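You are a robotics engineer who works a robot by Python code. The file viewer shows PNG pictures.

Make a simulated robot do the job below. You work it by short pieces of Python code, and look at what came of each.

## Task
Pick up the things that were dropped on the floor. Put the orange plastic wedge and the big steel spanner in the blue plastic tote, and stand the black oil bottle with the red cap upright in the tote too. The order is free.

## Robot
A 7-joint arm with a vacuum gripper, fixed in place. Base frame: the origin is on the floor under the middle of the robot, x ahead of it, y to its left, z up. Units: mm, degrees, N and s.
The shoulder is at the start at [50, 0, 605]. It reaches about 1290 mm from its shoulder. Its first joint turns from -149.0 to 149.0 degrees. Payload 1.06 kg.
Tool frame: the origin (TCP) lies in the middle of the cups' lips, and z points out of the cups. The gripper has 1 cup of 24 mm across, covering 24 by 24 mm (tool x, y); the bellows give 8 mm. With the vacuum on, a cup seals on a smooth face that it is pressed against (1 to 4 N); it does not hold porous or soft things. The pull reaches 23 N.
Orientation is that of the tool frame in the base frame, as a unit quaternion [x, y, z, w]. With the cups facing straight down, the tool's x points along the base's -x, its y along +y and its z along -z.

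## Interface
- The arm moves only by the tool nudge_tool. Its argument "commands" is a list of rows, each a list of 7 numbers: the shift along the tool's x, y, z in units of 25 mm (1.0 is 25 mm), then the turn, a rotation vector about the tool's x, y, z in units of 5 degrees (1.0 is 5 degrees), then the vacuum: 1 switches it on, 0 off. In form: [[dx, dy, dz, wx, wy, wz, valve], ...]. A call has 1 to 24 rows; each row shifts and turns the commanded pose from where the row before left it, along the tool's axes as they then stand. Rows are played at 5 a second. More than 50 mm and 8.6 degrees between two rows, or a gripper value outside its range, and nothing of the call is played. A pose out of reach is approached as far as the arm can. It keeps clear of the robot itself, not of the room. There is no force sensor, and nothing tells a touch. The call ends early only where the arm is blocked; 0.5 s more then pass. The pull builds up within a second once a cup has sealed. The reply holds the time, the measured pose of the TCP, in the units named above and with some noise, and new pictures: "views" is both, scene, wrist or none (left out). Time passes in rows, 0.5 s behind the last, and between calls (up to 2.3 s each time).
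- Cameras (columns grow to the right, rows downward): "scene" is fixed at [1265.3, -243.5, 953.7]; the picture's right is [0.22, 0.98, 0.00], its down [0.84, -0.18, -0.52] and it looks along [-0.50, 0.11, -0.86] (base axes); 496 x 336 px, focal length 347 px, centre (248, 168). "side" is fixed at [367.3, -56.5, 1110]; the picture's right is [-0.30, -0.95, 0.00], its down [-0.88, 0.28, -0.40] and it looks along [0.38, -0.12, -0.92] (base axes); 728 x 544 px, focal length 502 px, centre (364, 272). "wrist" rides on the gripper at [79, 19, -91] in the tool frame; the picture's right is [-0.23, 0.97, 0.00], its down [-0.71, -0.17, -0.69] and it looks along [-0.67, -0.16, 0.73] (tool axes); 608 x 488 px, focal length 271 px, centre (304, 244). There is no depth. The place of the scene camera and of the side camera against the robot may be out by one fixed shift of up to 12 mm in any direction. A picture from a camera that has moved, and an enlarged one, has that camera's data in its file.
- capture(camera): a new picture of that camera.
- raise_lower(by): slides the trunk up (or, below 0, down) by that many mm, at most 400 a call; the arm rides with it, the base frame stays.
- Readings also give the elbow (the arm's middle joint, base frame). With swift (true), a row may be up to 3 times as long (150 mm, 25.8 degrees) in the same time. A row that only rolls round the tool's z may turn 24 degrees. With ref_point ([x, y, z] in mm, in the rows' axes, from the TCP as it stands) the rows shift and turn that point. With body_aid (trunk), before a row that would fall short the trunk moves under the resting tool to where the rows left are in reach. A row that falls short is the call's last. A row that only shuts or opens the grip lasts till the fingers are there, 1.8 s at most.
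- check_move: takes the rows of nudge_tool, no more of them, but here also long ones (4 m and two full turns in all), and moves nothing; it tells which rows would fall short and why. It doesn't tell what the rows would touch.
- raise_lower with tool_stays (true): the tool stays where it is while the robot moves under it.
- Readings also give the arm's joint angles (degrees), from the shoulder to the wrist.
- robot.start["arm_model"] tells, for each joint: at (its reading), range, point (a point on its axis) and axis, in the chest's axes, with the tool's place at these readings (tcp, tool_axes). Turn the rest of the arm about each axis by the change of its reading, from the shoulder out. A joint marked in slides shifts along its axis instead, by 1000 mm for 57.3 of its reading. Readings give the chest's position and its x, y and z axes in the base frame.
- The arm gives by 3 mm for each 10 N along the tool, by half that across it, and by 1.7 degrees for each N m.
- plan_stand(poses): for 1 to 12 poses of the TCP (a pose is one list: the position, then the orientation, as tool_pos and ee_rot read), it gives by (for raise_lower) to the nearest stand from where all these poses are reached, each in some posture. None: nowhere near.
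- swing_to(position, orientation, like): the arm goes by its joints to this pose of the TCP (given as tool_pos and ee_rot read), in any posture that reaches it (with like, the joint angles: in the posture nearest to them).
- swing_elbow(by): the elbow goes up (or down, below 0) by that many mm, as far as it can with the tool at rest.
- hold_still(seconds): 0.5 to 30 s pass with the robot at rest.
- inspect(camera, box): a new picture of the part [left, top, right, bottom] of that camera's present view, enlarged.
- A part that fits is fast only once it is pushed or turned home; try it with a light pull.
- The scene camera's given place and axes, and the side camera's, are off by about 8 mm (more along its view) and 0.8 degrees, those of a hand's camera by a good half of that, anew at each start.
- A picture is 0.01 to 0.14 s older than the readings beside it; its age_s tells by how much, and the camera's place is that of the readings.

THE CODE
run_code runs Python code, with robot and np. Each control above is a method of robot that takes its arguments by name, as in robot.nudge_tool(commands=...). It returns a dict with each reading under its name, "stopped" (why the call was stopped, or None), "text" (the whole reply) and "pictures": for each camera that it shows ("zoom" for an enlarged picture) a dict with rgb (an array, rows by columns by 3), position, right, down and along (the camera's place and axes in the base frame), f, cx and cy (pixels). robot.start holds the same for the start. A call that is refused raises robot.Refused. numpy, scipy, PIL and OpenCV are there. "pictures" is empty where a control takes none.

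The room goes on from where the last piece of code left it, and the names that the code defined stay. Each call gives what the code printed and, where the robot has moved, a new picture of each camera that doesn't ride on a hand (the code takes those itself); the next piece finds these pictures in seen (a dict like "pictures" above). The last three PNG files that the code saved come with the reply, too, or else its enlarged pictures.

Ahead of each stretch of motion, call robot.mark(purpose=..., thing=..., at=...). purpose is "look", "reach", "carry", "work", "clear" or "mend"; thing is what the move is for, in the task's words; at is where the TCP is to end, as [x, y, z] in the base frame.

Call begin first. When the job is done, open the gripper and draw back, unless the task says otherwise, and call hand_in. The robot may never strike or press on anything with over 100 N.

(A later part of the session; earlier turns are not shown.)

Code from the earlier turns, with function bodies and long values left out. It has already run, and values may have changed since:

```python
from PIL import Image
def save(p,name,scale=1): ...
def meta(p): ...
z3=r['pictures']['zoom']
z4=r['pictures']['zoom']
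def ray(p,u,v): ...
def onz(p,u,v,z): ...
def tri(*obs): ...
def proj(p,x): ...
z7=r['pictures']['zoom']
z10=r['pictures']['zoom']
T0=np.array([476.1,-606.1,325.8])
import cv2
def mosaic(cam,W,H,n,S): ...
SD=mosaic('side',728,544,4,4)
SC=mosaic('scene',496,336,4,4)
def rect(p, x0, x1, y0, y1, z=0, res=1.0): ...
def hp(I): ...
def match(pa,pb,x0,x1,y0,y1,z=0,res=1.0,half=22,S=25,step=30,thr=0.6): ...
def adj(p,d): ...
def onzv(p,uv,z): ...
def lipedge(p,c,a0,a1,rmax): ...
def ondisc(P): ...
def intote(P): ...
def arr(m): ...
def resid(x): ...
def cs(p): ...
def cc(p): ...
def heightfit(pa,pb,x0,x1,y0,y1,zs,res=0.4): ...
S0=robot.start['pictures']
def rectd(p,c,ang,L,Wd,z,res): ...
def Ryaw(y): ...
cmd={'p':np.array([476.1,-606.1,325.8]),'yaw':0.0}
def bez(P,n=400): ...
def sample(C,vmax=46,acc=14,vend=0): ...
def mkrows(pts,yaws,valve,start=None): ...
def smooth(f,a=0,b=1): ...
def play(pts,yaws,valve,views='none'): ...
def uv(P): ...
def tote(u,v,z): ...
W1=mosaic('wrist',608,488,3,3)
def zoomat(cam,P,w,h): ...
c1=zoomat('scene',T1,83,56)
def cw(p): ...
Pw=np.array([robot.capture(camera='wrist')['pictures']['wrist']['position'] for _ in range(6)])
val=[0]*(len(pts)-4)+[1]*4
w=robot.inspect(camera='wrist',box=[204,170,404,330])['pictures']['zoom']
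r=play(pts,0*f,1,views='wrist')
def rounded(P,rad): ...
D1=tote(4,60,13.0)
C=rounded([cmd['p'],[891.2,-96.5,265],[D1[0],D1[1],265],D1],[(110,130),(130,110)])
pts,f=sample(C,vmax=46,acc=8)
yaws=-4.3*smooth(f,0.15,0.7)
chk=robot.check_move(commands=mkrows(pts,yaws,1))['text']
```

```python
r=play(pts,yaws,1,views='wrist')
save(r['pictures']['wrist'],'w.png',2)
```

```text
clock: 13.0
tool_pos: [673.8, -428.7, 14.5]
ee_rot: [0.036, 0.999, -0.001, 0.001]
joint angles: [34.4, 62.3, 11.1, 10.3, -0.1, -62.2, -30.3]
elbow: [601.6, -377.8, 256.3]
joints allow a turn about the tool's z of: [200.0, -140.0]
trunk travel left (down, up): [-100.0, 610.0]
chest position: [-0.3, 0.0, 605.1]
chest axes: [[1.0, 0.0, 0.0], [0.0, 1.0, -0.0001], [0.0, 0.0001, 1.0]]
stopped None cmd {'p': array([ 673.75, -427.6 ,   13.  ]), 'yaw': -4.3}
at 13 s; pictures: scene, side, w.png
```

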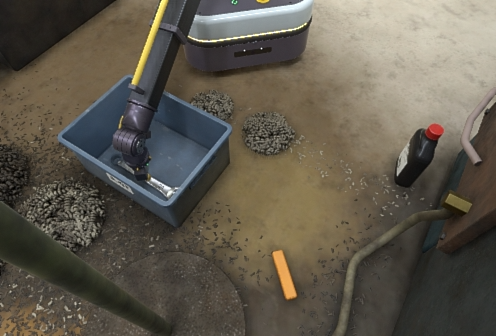

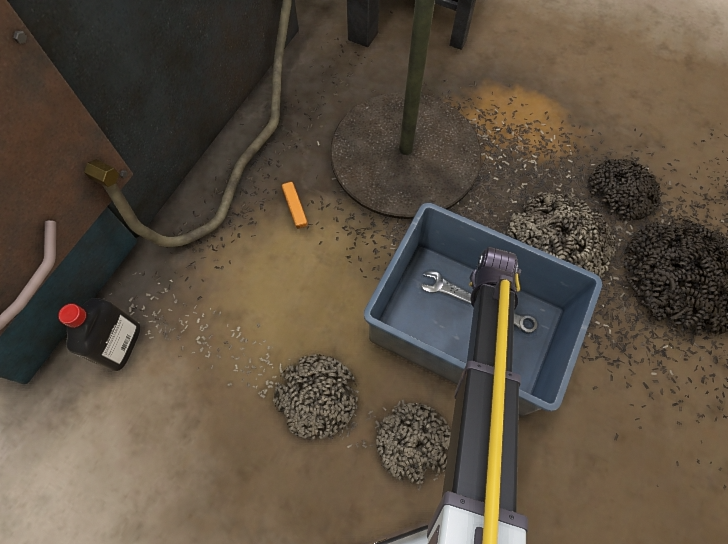

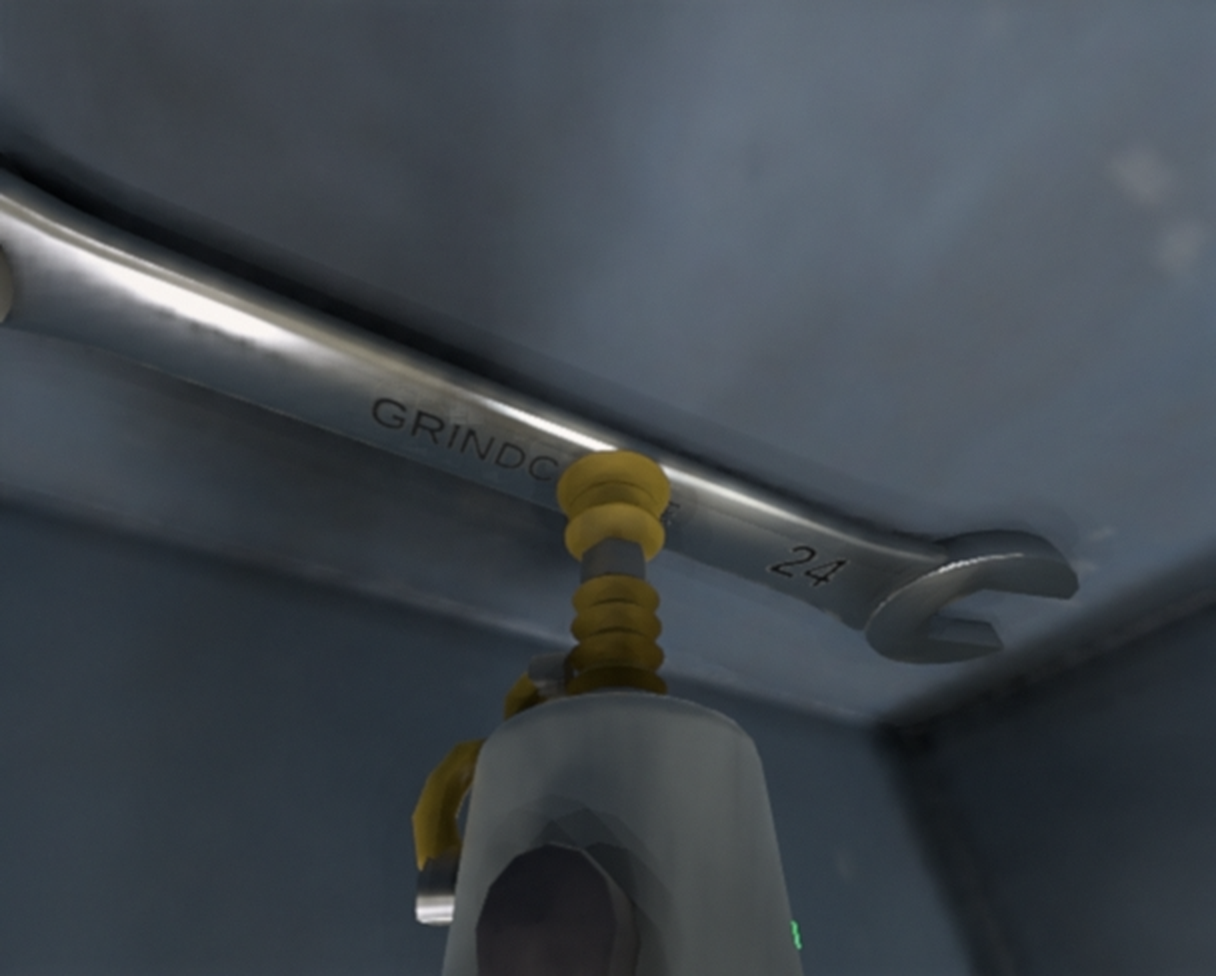

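```python
robot.mark(purpose='clear',thing='big steel spanner',at=[float(a) for a in cmd['p']])
r=play([cmd['p']],[cmd['yaw']],0)
G2=np.array([1054,-90.3,20.])
robot.mark(purpose='reach',thing='orange plastic wedge',at=[1054,-90.3,17])
p0=cmd['p'].copy()
C=rounded([p0,[p0[0],p0[1],255],[G2[0],G2[1],255],[G2[0],G2[1],48]],[(150,170),(240,170)])
pts,f=sample(C,vmax=47,acc=12)
print(len(pts));print(uv(pts))
yaws=np.full(len(pts),cmd['yaw'])
chk=robot.check_move(commands=mkrows(pts,yaws,0))['text'];print(chk)
q=uv(pts);assert 'every row' in chk and q[(q[:,0]>130)&(q[:,0]<290),2].min()>225
r2=play(pts,yaws,0)
W2=mosaic('wrist',608,488,3,3)
Image.fromarray(W2['rgb']).resize((1216,976)).save('w.png')
Image.fromarray(np.vstack([rectd(cs(z7),G2,2.2,85,30,20,0.15),rectd(cw(W2),G2,2.2,85,30,20,0.15)])).save('A.png')
print(meta(W2))
```

```text
clock: 13.7
tool_pos: [674.0, -427.1, 12.6]
ee_rot: [0.036, 0.999, -0.001, 0.001]
joint angles: [34.4, 62.2, 11.1, 10.3, -0.1, -62.1, -30.3]
elbow: [599.3, -374.5, 254.7]
joints allow a turn about the tool's z of: [200.0, -140.0]
trunk travel left (down, up): [-100.0, 610.0]
chest position: [-0.3, 0.0, 605.0]
chest axes: [[1.0, 0.0, 0.0], [0.0, 1.0, 0.0], [0.0, 0.0, 1.0]]
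stopped None cmd {'p': array([ 673.75, -427.6 ,   13.  ]), 'yaw': -4.3}
22
[[  4.    60.    19.29]
 [  4.    60.    36.8 ]
 [  4.    60.    65.54]
 [  4.01  60.   105.53]
 [  8.69  60.28 150.68]
 [ 25.46  61.28 192.72]
 [ 56.53  63.14 225.47]
 [ 97.34  65.59 244.98]
 [141.85  68.25 253.53]
 [187.21  70.97 255.  ]
 [232.61  73.68 255.  ]
 [278.02  76.4  254.96]
 [323.35  79.11 252.78]
 [368.26  81.8  246.22]
 [411.81  84.41 233.54]
 [451.8   86.8  212.25]
 [484.01  88.73 180.49]
 [503.87  89.92 139.81]
 [510.84  90.34 100.53]
 [511.38  90.37  71.8 ]
 [511.38  90.37  54.29]
 [511.38  90.37  48.  ]]
every row is in reach
clock: 18.5
tool_pos: [1053.1, -91.5, 48.3]
ee_rot: [0.036, 0.999, -0.001, 0.001]
joint angles: [5.2, 70.2, 17.3, 16.6, -0.1, -70.1, -1.1]
elbow: [959.1, -83.5, 276.4]
joints allow a turn about the tool's z of: [170.0, -170.0]
trunk travel left (down, up): [-100.0, 610.0]
chest position: [-0.3, 0.0, 605.0]
chest axes: [[1.0, 0.0, -0.0001], [0.0, 1.0, 0.0], [0.0001, 0.0, 1.0]]
stopped None cmd {'p': array([1054. ,  -90.3,   48. ]), 'yaw': -4.3}
{'position': array([976.9, -66.3, 139.3]), 'right': array([ 0.3 ,  0.95, -0.  ]), 'down': array([ 0.69, -0.22,  0.69]), 'along': array([ 0.65, -0.21, -0.73]), 'f': 813.0, 'cx': 912.0, 'cy': 732.0, 'age_s': 0.026}
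at 19 s; pictures: scene, side, w.png, A.png
```

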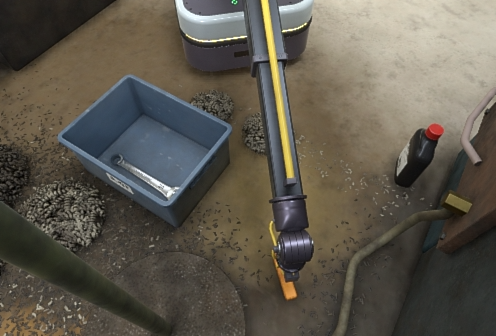

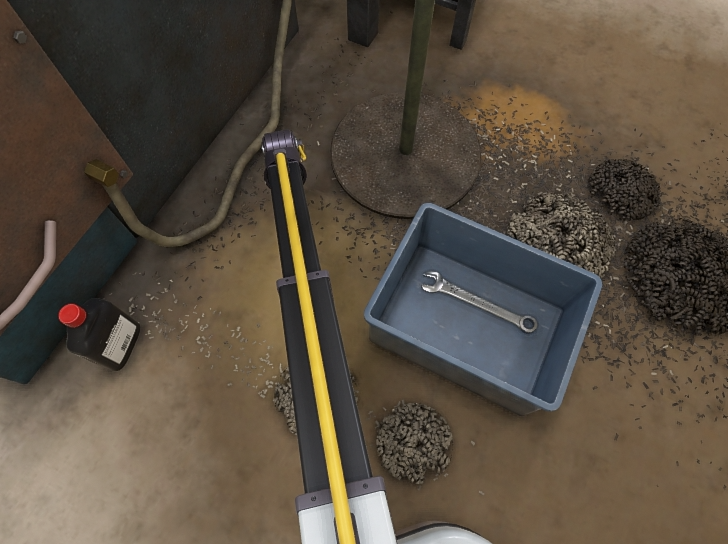

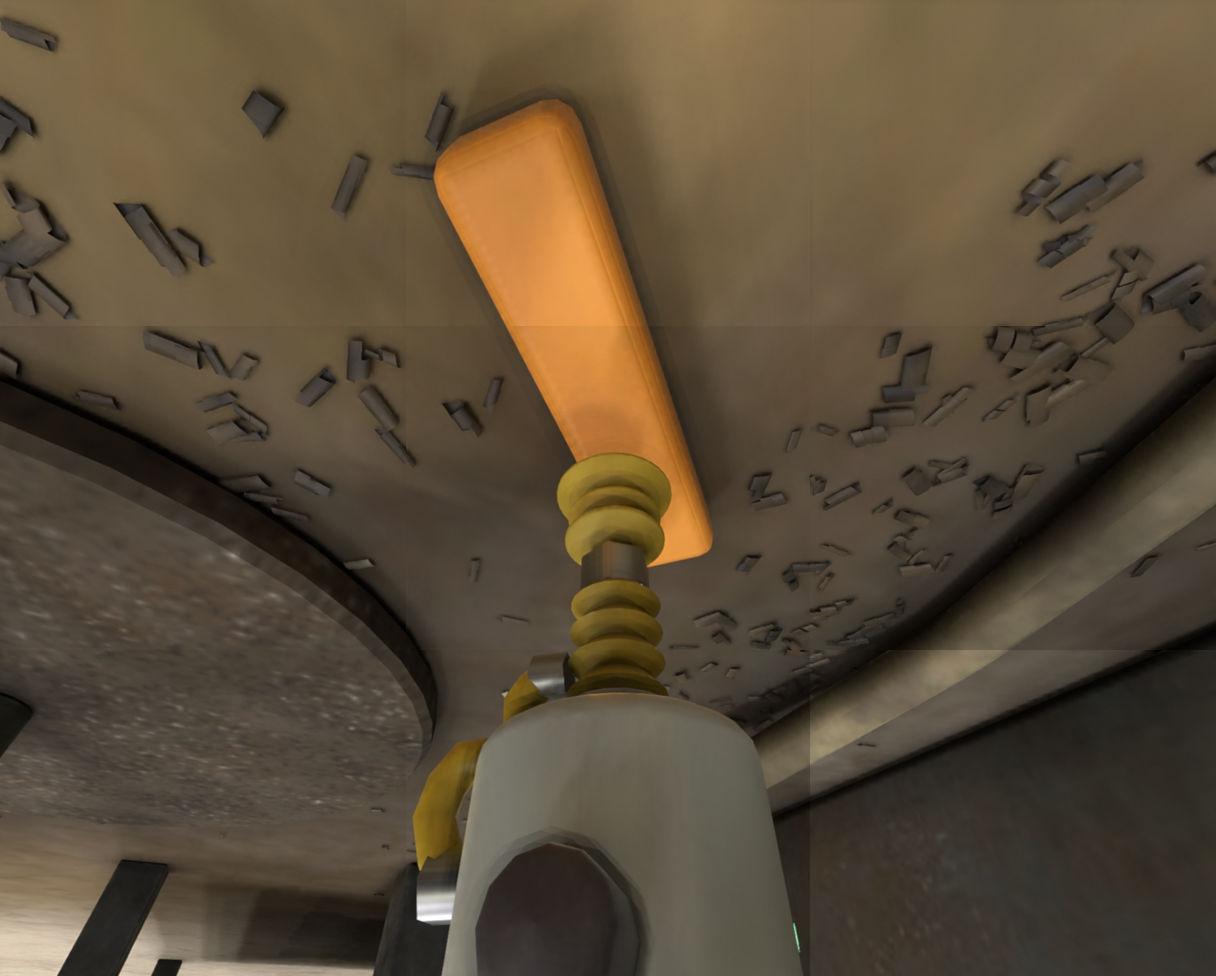

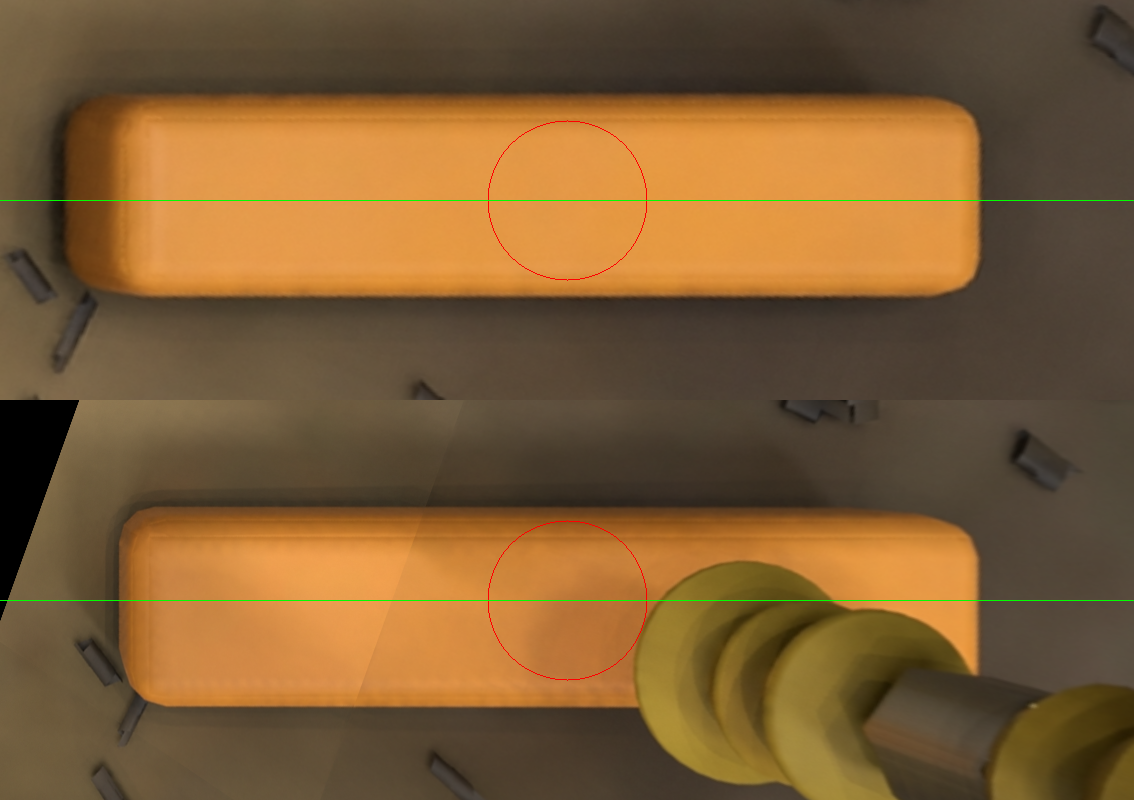

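```python
pts,f=sample(bez([cmd['p'],[1053.5,-90.9,32],[1053.5,-90.9,16.5]]),vmax=12,acc=6)
pts=np.vstack([pts,pts[-1],pts[-1]])
val=[0]*(len(pts)-4)+[1]*4
r=play(pts,np.full(len(pts),cmd['yaw']),val)
w=robot.inspect(camera='wrist',box=[204,170,404,330])['pictures']['zoom'];save(w,'w1.png')
if r['tool_pos'][2]>17.8:
    D2=tote(-55,-15,23.5)
    robot.mark(purpose='carry',thing='orange plastic wedge',at=[float(a) for a in D2])
    pts,f=sample(bez([cmd['p'],[1053.5,-90.9,55]]),vmax=18,acc=7)
    r=play(pts,np.full(len(pts),cmd['yaw']),1,views='wrist')
    save(r['pictures']['wrist'],'w.png',2)
```

```text
clock: 20.1
tool_pos: [1053.7, -90.5, 20.7]
ee_rot: [0.036, 0.999, -0.001, 0.001]
joint angles: [5.2, 68.8, 17.5, 16.9, -0.1, -68.7, -1.1]
elbow: [960.4, -79.0, 248.1]
joints allow a turn about the tool's z of: [170.0, -170.0]
trunk travel left (down, up): [-100.0, 610.0]
chest position: [-0.6, 0.1, 605.1]
chest axes: [[1.0, 0.0, 0.0006], [0.0, 1.0, -0.0001], [-0.0006, 0.0001, 1.0]]
stopped None cmd {'p': array([1053.5,  -90.9,   16.5]), 'yaw': -4.3}
clock: 21.5
tool_pos: [1053.9, -91.6, 56.0]
ee_rot: [0.036, 0.999, -0.001, 0.001]
joint angles: [5.2, 70.6, 17.2, 16.5, -0.1, -70.5, -1.1]
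elbow: [959.5, -81.7, 280.5]
joints allow a turn about the tool's z of: [170.0, -170.0]
trunk travel left (down, up): [-100.0, 610.0]
chest position: [-0.3, 0.0, 605.0]
chest axes: [[1.0, 0.0, 0.0], [0.0, 1.0, 0.0], [0.0, 0.0, 1.0]]
stopped None cmd {'p': array([1053.5,  -90.9,   55. ]), 'yaw': -4.3}
at 22 s; pictures: scene, side, w1.png, w.png
```

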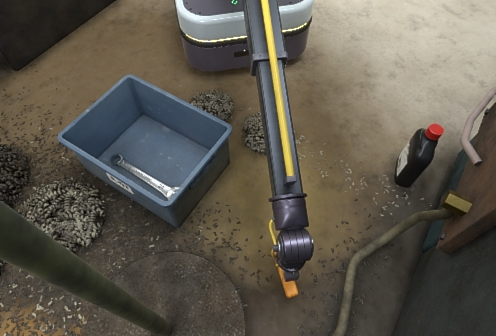

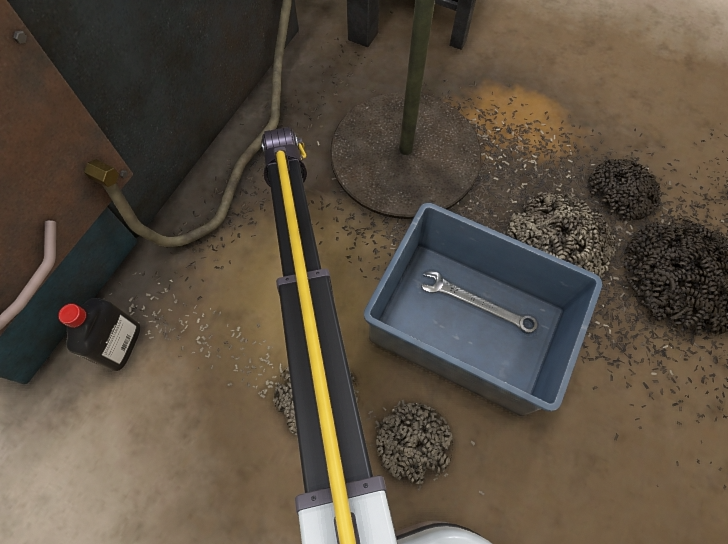

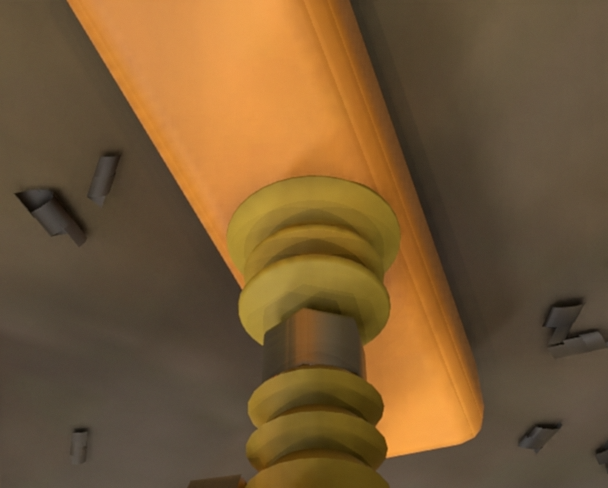

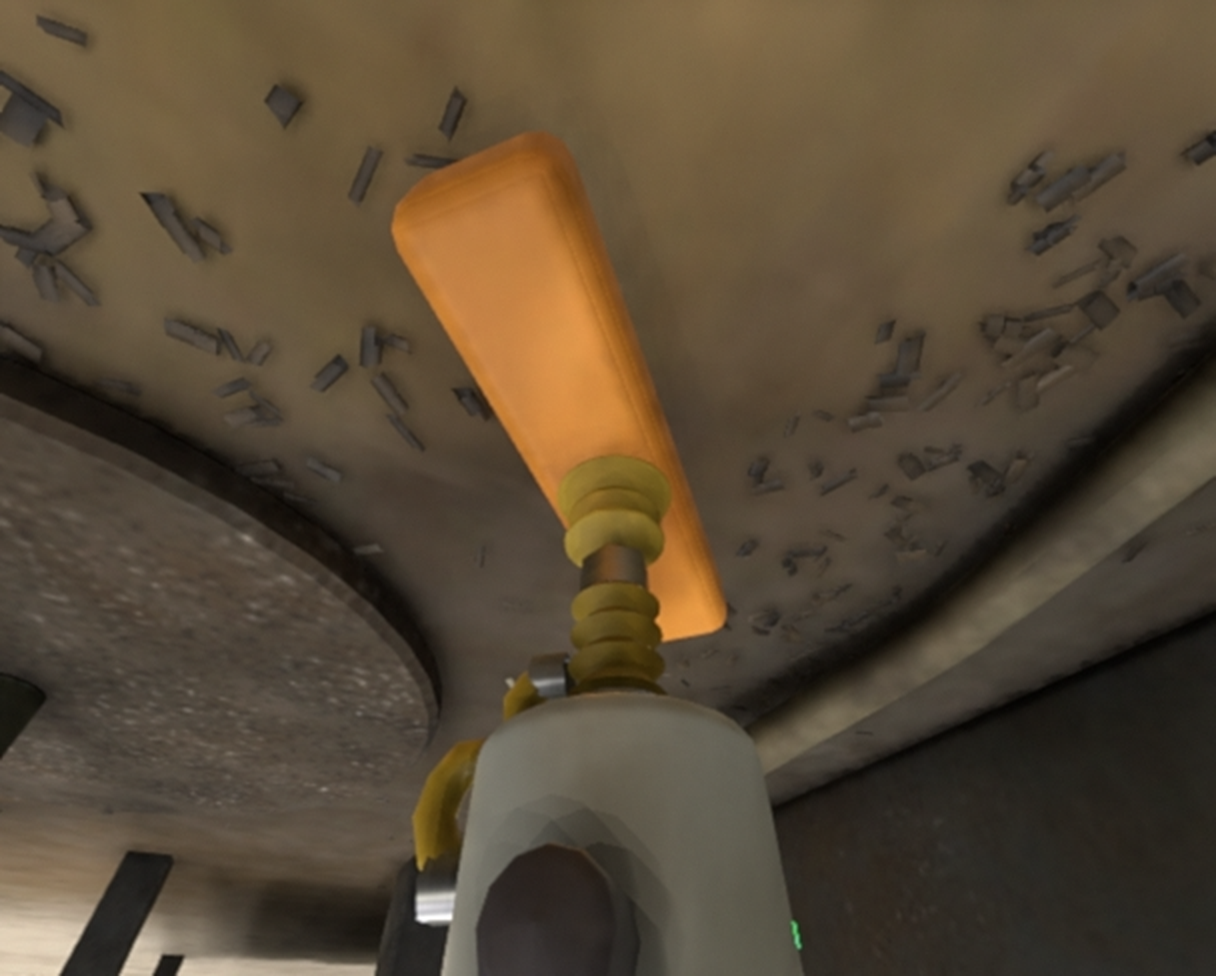

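```python
D2=tote(-55,-10,22.5)
p0=cmd['p'].copy()
C=rounded([p0,[p0[0],p0[1],270],[D2[0],D2[1],270],D2],[(190,250),(170,150)])
pts,f=sample(C,vmax=48,acc=12)
print(len(pts));print(uv(pts))
yaws=-4.3+42.8*smooth(f,0.1,0.75)
chk=robot.check_move(commands=mkrows(pts,yaws,1))['text'];print(chk)
q=uv(pts);assert 'every row' in chk and q[(q[:,0]>110)&(q[:,0]<300),2].min()>235
r=play(pts,yaws,1,views='wrist')
save(r['pictures']['wrist'],'w.png',2)
```

```text
23
[[510.6   90.44  61.47]
 [510.6   90.44  79.43]
 [509.05  90.16 108.86]
 [500.59  88.66 148.88]
 [479.77  84.96 190.67]
 [447.24  79.19 223.88]
 [406.84  72.01 246.61]
 [362.63  64.16 260.4 ]
 [316.9   56.04 267.56]
 [270.67  47.83 269.96]
 [224.37  39.61 270.  ]
 [178.06  31.39 270.  ]
 [131.76  23.16 270.  ]
 [ 85.48  14.95 268.94]
 [ 39.95   6.86 260.85]
 [ -1.96  -0.58 241.33]
 [-33.84  -6.24 207.69]
 [-50.7   -9.24 164.15]
 [-55.   -10.   117.42]
 [-55.   -10.    76.42]
 [-55.   -10.    46.93]
 [-55.   -10.    28.97]
 [-55.   -10.    22.5 ]]
every row is in reach
clock: 26.3
tool_pos: [582.0, -421.1, 24.2]
ee_rot: [-0.331, 0.944, -0.001, 0.002]
joint angles: [38.3, 60.3, 8.9, 8.4, 0.1, -60.1, -77.0]
elbow: [513.6, -368.1, 265.8]
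joints allow a turn about the tool's z of: [250.0, -90.0]
trunk travel left (down, up): [-100.0, 610.0]
chest position: [-0.5, 0.1, 605.1]
chest axes: [[1.0, 0.0, 0.0003], [0.0, 1.0, -0.0003], [-0.0003, 0.0003, 1.0]]
stopped None cmd {'p': array([ 582.54, -419.82,   22.5 ]), 'yaw': 38.5}
at 26 s; pictures: scene, side, w.png
```

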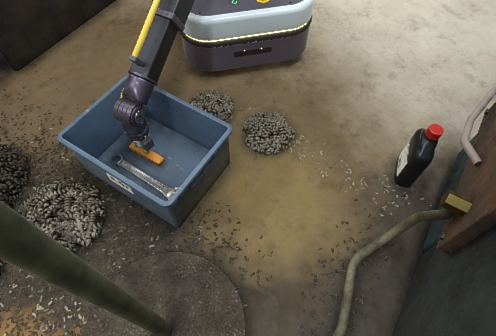

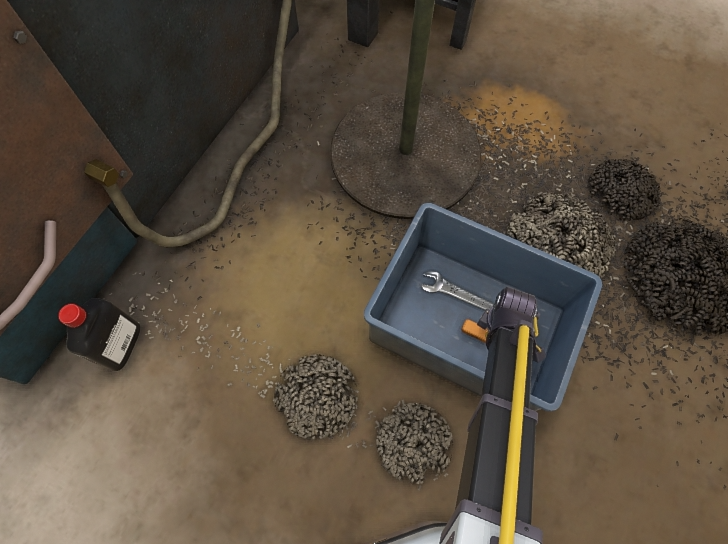

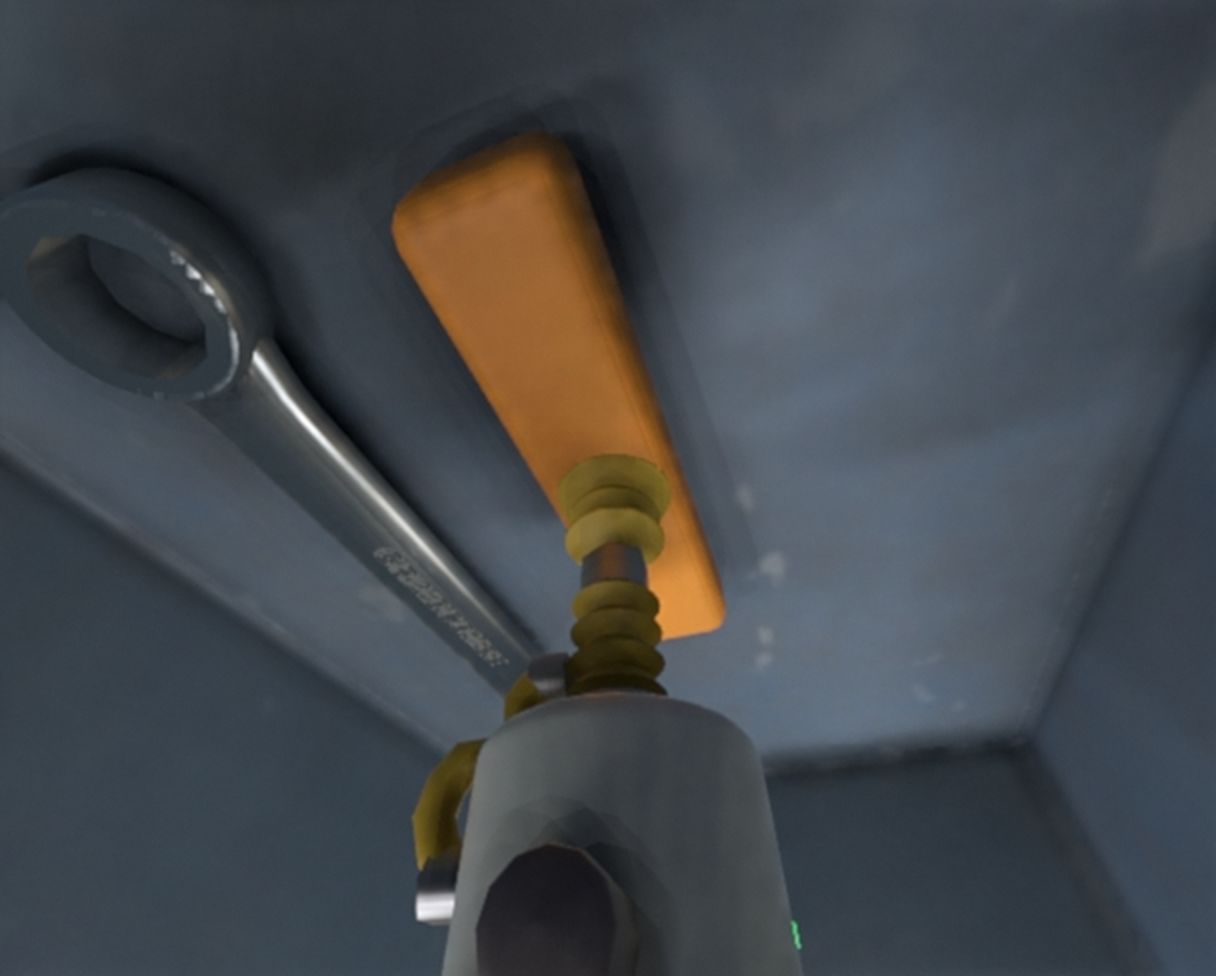

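```python
ps=robot.inspect(camera='side',box=[0,170,240,350])['pictures']['zoom'];save(ps,'ps.png')
pc=robot.inspect(camera='scene',box=[260,60,496,220])['pictures']['zoom'];save(pc,'pc.png',2)
A=rect(cs(SD),700.,1150.,200.,560.,290,0.5);B=rect(cc(SC),700.,1150.,200.,560.,290,0.5)
for I in (A,B):
    cv2.circle(I,(int((560-373)*2),int((1150-822)*2)),40,(0,255,0),1);cv2.circle(I,(int((560-373)*2),int((1150-822)*2)),100,(0,255,255),1)
Image.fromarray(np.hstack([A,B])).save('A.png')
```

```text
at 26 s; pictures: ps.png, pc.png, A.png
```

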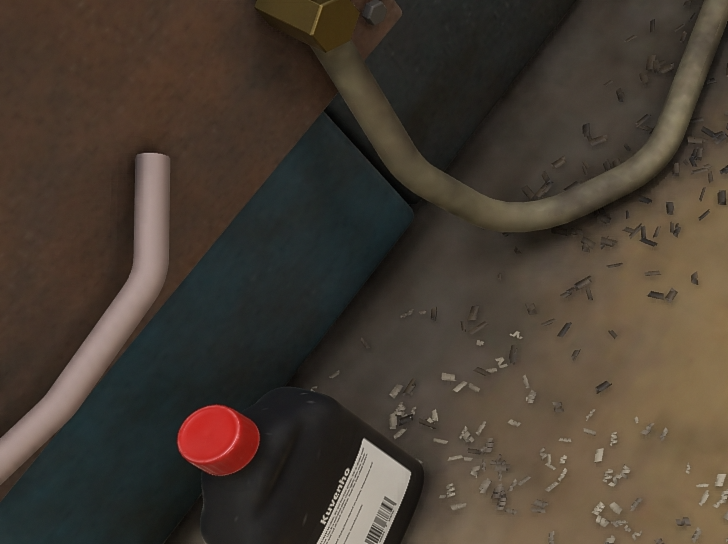

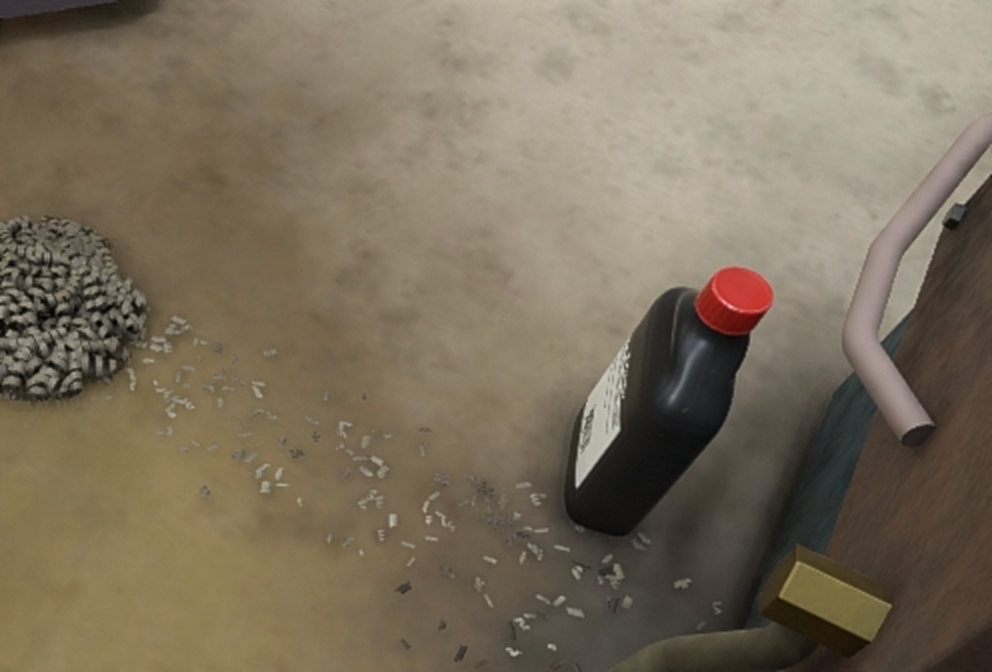

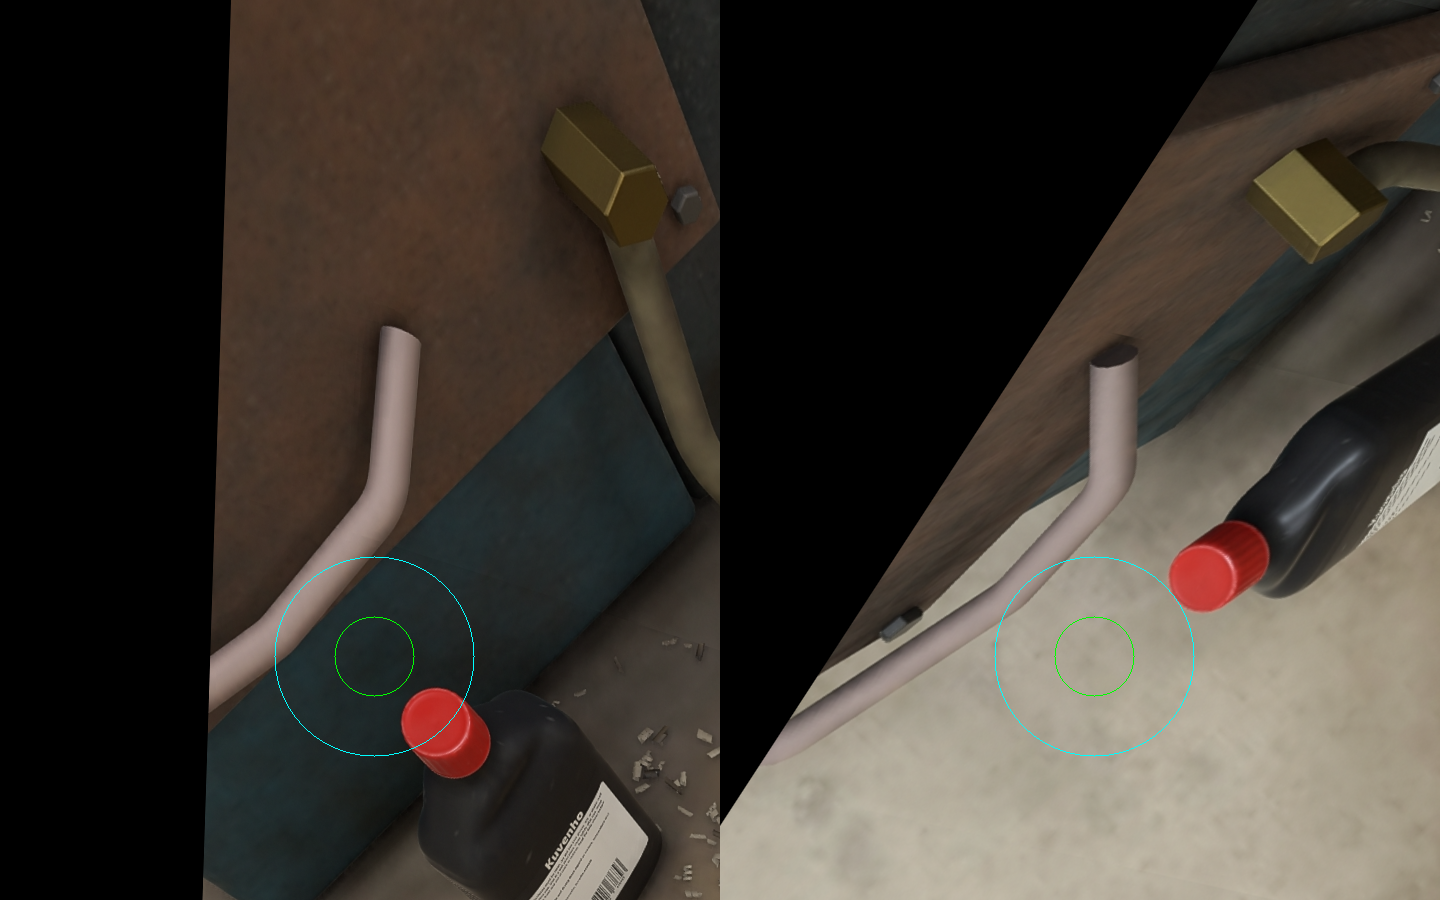

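```python
pp=[]
for a,b in (((152,155),(918,435)),((150,272),(862,345)),((55,410),(888,248))):
    t=tri((cs(ps),*a),(cc(pc),b[0]/2,b[1]/2));print(t);pp.append(t[0])
# dense pipe axis: intersect side rays with the scene silhouette's centre line
def rel(p,T):
    q=dict(p);q['position']=p['position']-T;return q
T1b=np.array([891.0,-96.8,40.5])
for a,b in (((468,385),(172,338)),((608,352),(335,320)),((470,443),(268,480)),((600,415),(428,457)),((592,295),(345,258))):
    print('box',tri((rel(cc(c1),T1b),a[0]/2,a[1]/2),(rel(cc(z10),T0),b[0]/2,b[1]/2)))
# hose in the wrist view with c1
w1=rel(cw(W1),T1b)
print('hose elbow',tri((w1,430*1.5,820*1.5),(rel(cc(c1),T1b),372/2,288/2)))
print('hose fitting',tri((w1,435*1.5,895*1.5),(rel(cc(c1),T1b),385/2,270/2)))
# body radius and lower end
for u,v in((482,745),(755,750),(618,692)):
    o,d=ray(w1,u*1.5,v*1.5);n=np.cross(d,[0,0,1]);n/=np.linalg.norm(n);t=-(o[:2]@d[:2])/(d[:2]@d[:2]);print('body',abs(o@n),o+t*d)
# bottle base and cap
print('cap dia',np.linalg.norm(onz(cs(z3),114,185,225)-onz(cs(z3),240,152,225)))
A=rect(cs(z3),780.,865.,330.,415.,226,0.125);B=rect(cc(z4),780.,865.,330.,415.,226,0.125)
for I in (A,B): cv2.circle(I,(int((415-372.9)*8),int((865-822.2)*8)),96,(0,255,0),1)
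Image.fromarray(np.hstack([A,B])).save('A.png')
print('label corners',tri((cs(z3),581,247),(cc(z4),290/2,547/2)),tri((cs(z3),486,181),(cc(z4),383/2,427/2)),tri((cs(z3),481,475),(cc(z4),315/2,357/2)),tri((cs(z3),376,420),(cc(z4),408/2,222/2)))
print('panel edge', tri((cs(ps),372,10),(cc(S0['scene']),441,243)))
print('plinth',onz(cs(ps),412,210,0),onz(cs(ps),180,535,0))
```

```text
(array([976.1, 354.5, 300.2]), [0.6, 0.6])
(array([907.6, 370.8, 283.4]), [0.4, 0.4])
(array([840.3, 435. , 272.4]), [0.1, 0.1])
box (array([ 38., -15.,  89.]), [0.6, 0.6])
box (array([38. , 15.5, 89.1]), [0.6, 0.6])
box (array([ 39.2, -13.8,  56.5]), [0.6, 0.6])
box (array([38.8, 16.2, 56.2]), [0.5, 0.5])
box (array([24.2, 16.3, 91.2]), [0.8, 0.8])
hose elbow (array([ -0.7, -26.9,  61. ]), [0.7, 0.7])
hose fitting (array([ -0.5, -24.2,  69.8]), [0.6, 0.6])
body 19.53333822366097 [ -8.56 -17.56  54.34]
body 19.61641152513704 [-0.46 19.61 55.45]
body 0.27293780626795394 [ 0.06  0.27 44.58]
cap dia 37.66008117868107
label corners (array([844.8, 327. ,  32.1]), [0.2, 0.2]) (array([845. , 328. , 109.4]), [0.0, 0.0]) (array([771.6, 373.8,  27.2]), [0.9, 0.9]) (array([771.3, 373.5, 108.9]), [0.1, 0.1])
panel edge (array([1108.2,  238.6,  216.2]), [4.1, 4.1])
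plinth [1082.74  307.59    0.  ] [861.48 509.44   0.  ]
at 26 s; pictures: A.png
```

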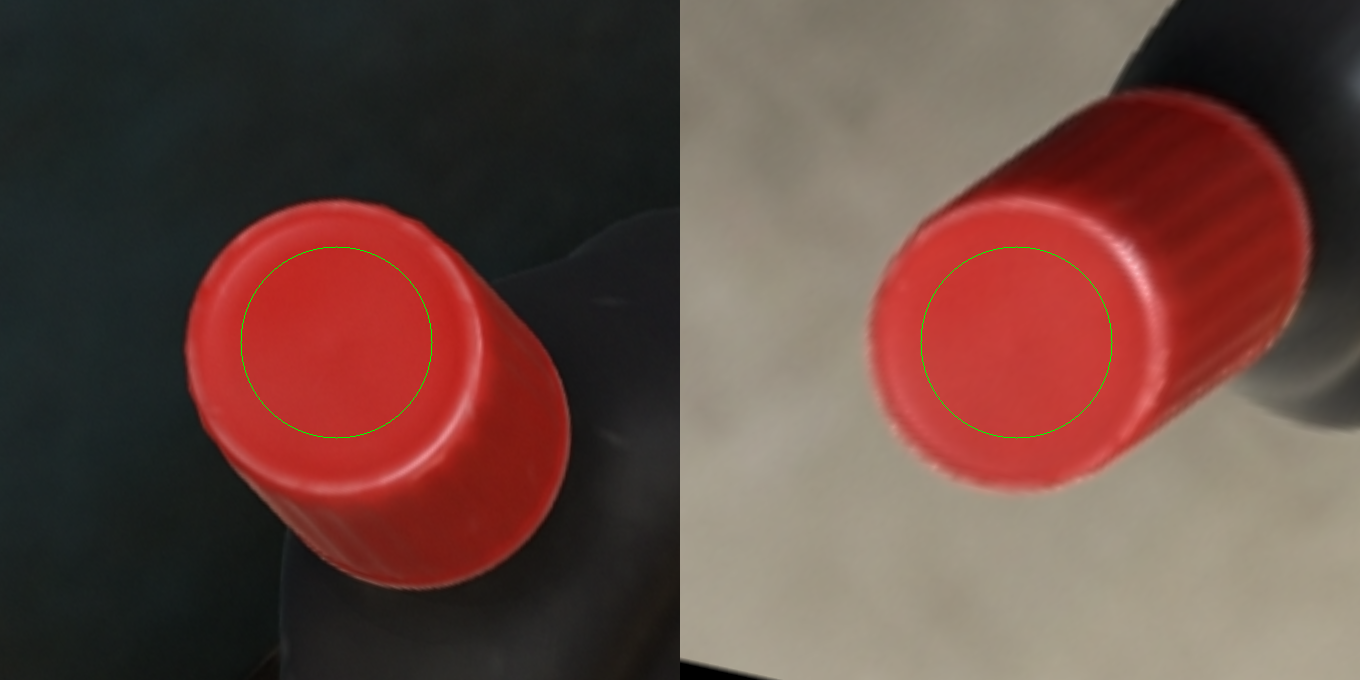

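```python
robot.mark(purpose='clear',thing='orange plastic wedge',at=[float(a) for a in cmd['p']])
r=play([cmd['p']],[cmd['yaw']],0)
G3=np.array([822.5,372.5,226.])
robot.mark(purpose='reach',thing='black oil bottle with the red cap',at=[822.5,372.5,223])
p0=cmd['p'].copy()
M=np.array([635.,0,410])
C=np.vstack([p0[None],bez([[p0[0],p0[1],120],[p0[0],p0[1],360],[590,-250,410],M])])
pts,f=sample(C,vmax=47,acc=12)
print(len(pts));print(uv(pts))
yaws=np.full(len(pts),cmd['yaw'])
chk=robot.check_move(commands=mkrows(pts,yaws,0))['text'];print(chk)
q=uv(pts);assert 'every row' in chk and q[q[:,1]<-50,2].min()>230
r3=play(pts,yaws,0)
W3=mosaic('wrist',608,488,3,3)
I=W3['rgb'].copy()
for z in (226,330,400,470):
    for a in np.linspace(0,2*np.pi,40):
        c=proj(cw(W3),G3*[1,1,0]+[45*np.cos(a),45*np.sin(a),z]);cv2.circle(I,(int(c[0]),int(c[1])),2,(0,255,0),-1)
Image.fromarray(I).resize((1216,976)).save('w.png')
```

```text
clock: 27.0
tool_pos: [581.9, -420.5, 24.6]
ee_rot: [-0.331, 0.944, -0.001, 0.002]
joint angles: [38.3, 60.2, 8.9, 8.4, 0.0, -60.0, -77.0]
elbow: [516.5, -366.8, 267.5]
joints allow a turn about the tool's z of: [250.0, -90.0]
trunk travel left (down, up): [-100.0, 610.0]
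chest position: [-0.3, 0.0, 605.0]
chest axes: [[1.0, 0.0, 0.0001], [0.0, 1.0, 0.0], [-0.0001, 0.0, 1.0]]
stopped None cmd {'p': array([ 582.54, -419.82,   22.5 ]), 'yaw': 38.5}
19
[[ -55.    -10.     28.78]
 [ -55.    -10.     46.39]
 [ -55.    -10.     75.33]
 [ -55.    -10.    115.61]
 [ -53.65  -11.23  161.24]
 [ -48.39  -15.95  206.35]
 [ -38.04  -25.08  249.84]
 [ -21.55  -39.34  289.9 ]
 [   1.26  -58.67  324.31]
 [  29.38  -81.95  351.66]
 [  61.13 -107.62  372.05]
 [  95.1  -134.43  386.6 ]
 [ 130.39 -161.64  396.62]
 [ 166.48 -188.84  403.22]
 [ 203.13 -215.83  407.26]
 [ 235.76 -239.35  409.19]
 [ 259.38 -256.07  409.84]
 [ 273.8  -266.17  409.99]
 [ 278.95 -269.76  410.  ]]
every row is in reach
clock: 31.2
tool_pos: [634.5, 0.3, 411.4]
ee_rot: [-0.331, 0.944, -0.001, 0.002]
joint angles: [-0.1, 90.0, 3.2, 2.8, -0.1, -89.8, -38.6]
elbow: [537.5, 0.5, 606.5]
joints allow a turn about the tool's z of: [210.0, -130.0]
trunk travel left (down, up): [-100.0, 610.0]
chest position: [-0.3, 0.0, 605.0]
chest axes: [[1.0, 0.0, 0.0], [0.0, 1.0, -0.0001], [0.0, 0.0001, 1.0]]
stopped None cmd {'p': array([635.,   0., 410.]), 'yaw': 38.5}
at 31 s; pictures: scene, side, w.png
```

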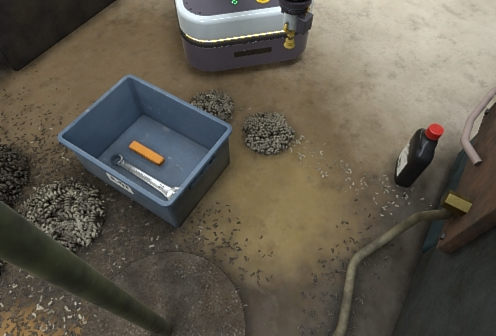

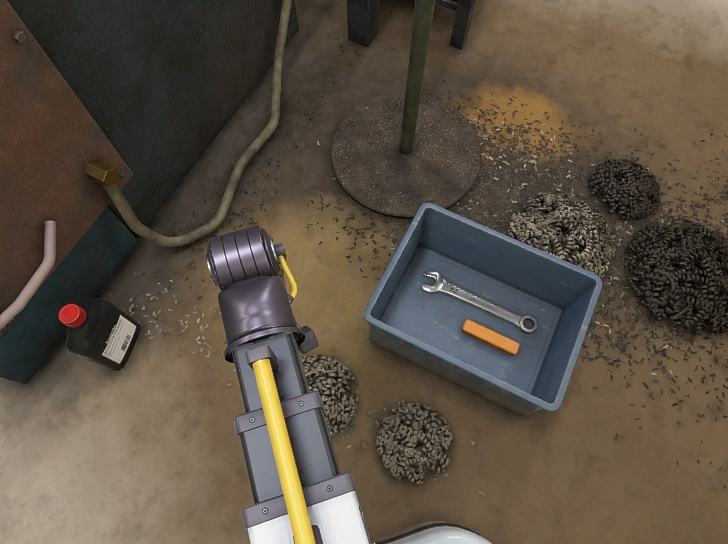

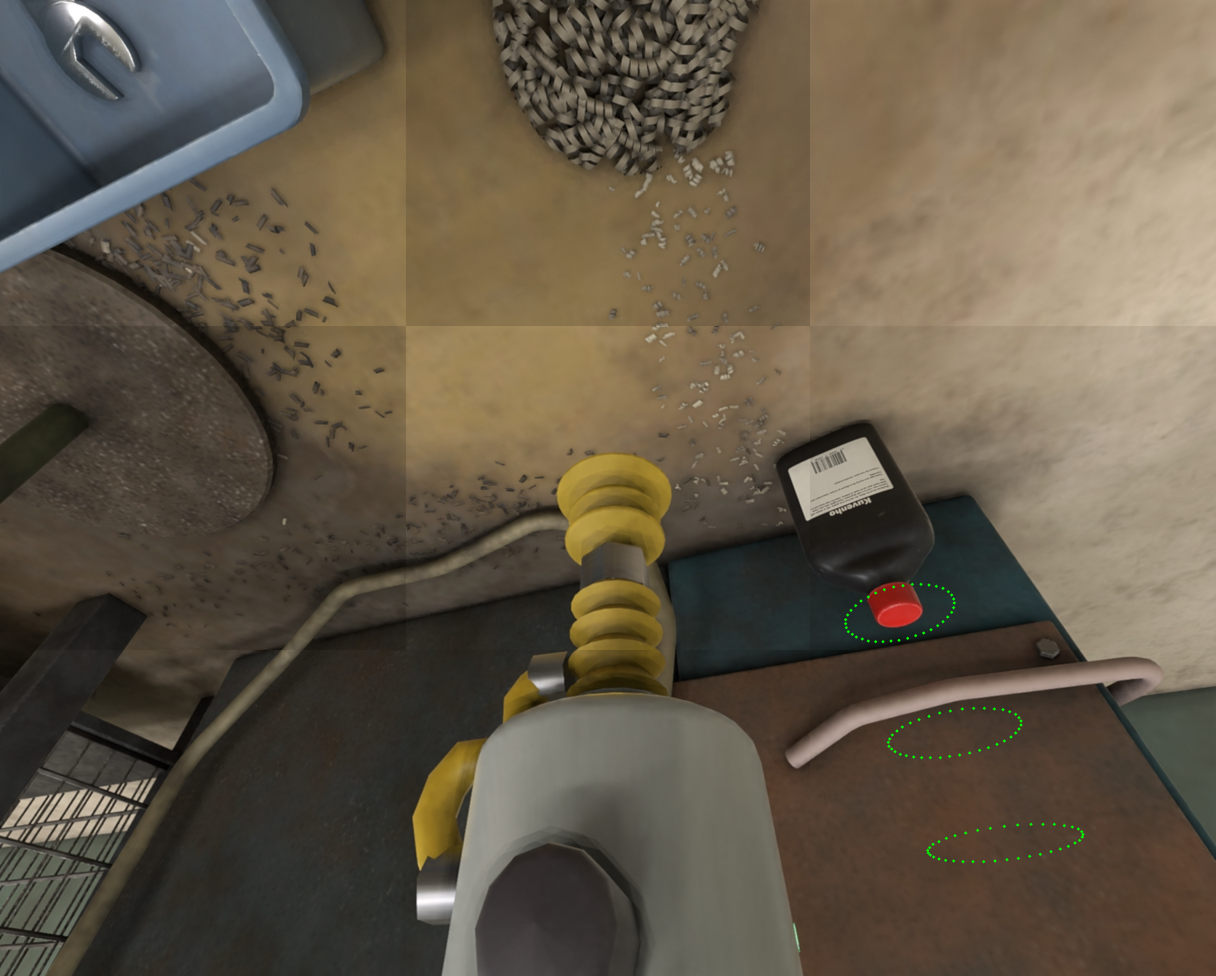

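```python
print('cap',tri((cs(z3),177,170),(cc(z4),645/2,125/2),(cw(W3),899*1.5,613*1.5)))
C=bez([cmd['p'],[665,170,405],[790,335,350],[G3[0],G3[1],300],[G3[0],G3[1],250]])
pts,f=sample(C,vmax=42,acc=9)
yaws=38.5-71.5*smooth(np.arange(1,len(pts)+1)/len(pts),0.0,0.85)
print(np.c_[pts,yaws]);print(np.abs(np.diff(yaws)).max())
chk=robot.check_move(commands=mkrows(pts,yaws,0))['text'];print(chk)
assert 'every row' in chk
r4=play(pts,yaws,0)
W4=mosaic('wrist',608,488,3,3)
Image.fromarray(W4['rgb']).resize((1216,976)).save('w.png')
B=rect(cw(W4),780.,865.,330.,415.,226,0.125)
cv2.circle(B,(int((415-372.9)*8),int((865-822.2)*8)),96,(0,255,0),1);Image.fromarray(B).save('A.png')
print(meta(W4))
c4=zoomat('scene',[822,373,290],150,102);save(c4,'c.png',2)
```

```text
cap (array([822.1, 373.2, 225.1]), [0.7, 0.5, 0.8])
[[635.88   4.8  409.84  37.4 ]
 [638.62  18.24 409.25  34.32]
 [643.97  40.13 407.8   29.6 ]
 [652.92  70.14 404.88  23.58]
 [666.31 107.25 399.81  16.61]
 [682.33 145.09 392.94   9.03]
 [700.   181.88 384.51   1.17]
 [718.98 217.58 374.45  -6.62]
 [738.99 252.13 362.54 -13.99]
 [759.75 285.35 348.36 -20.62]
 [780.84 316.84 331.07 -26.16]
 [800.48 344.25 310.05 -30.26]
 [814.09 362.12 288.17 -32.59]
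 [820.7  370.35 268.32 -33.  ]
 [822.38 372.36 254.88 -33.  ]
 [822.5  372.5  250.   -33.  ]]
7.856468171178509
every row is in reach
clock: 34.9
tool_pos: [823.1, 372.4, 251.0]
ee_rot: [0.282, 0.959, -0.001, 0.0]
joint angles: [-25.8, 79.4, 11.4, 11.1, -0.2, -79.6, 58.7]
elbow: [734.5, 329.3, 463.5]
joints allow a turn about the tool's z of: [110.0, -230.0]
trunk travel left (down, up): [-100.0, 610.0]
chest position: [-0.3, 0.1, 605.0]
chest axes: [[1.0, 0.0, 0.0], [0.0, 1.0, -0.0001], [0.0, 0.0001, 1.0]]
stopped None cmd {'p': array([822.5, 372.5, 250. ]), 'yaw': -33.0}
{'position': array([766.3, 432. , 341.5]), 'right': array([ 0.73,  0.69, -0.01]), 'down': array([ 0.5 , -0.53,  0.69]), 'along': array([ 0.47, -0.5 , -0.73]), 'f': 813.0, 'cx': 912.0, 'cy': 732.0, 'age_s': 0.047}
at 35 s; pictures: scene, side, w.png, A.png, c.png
```

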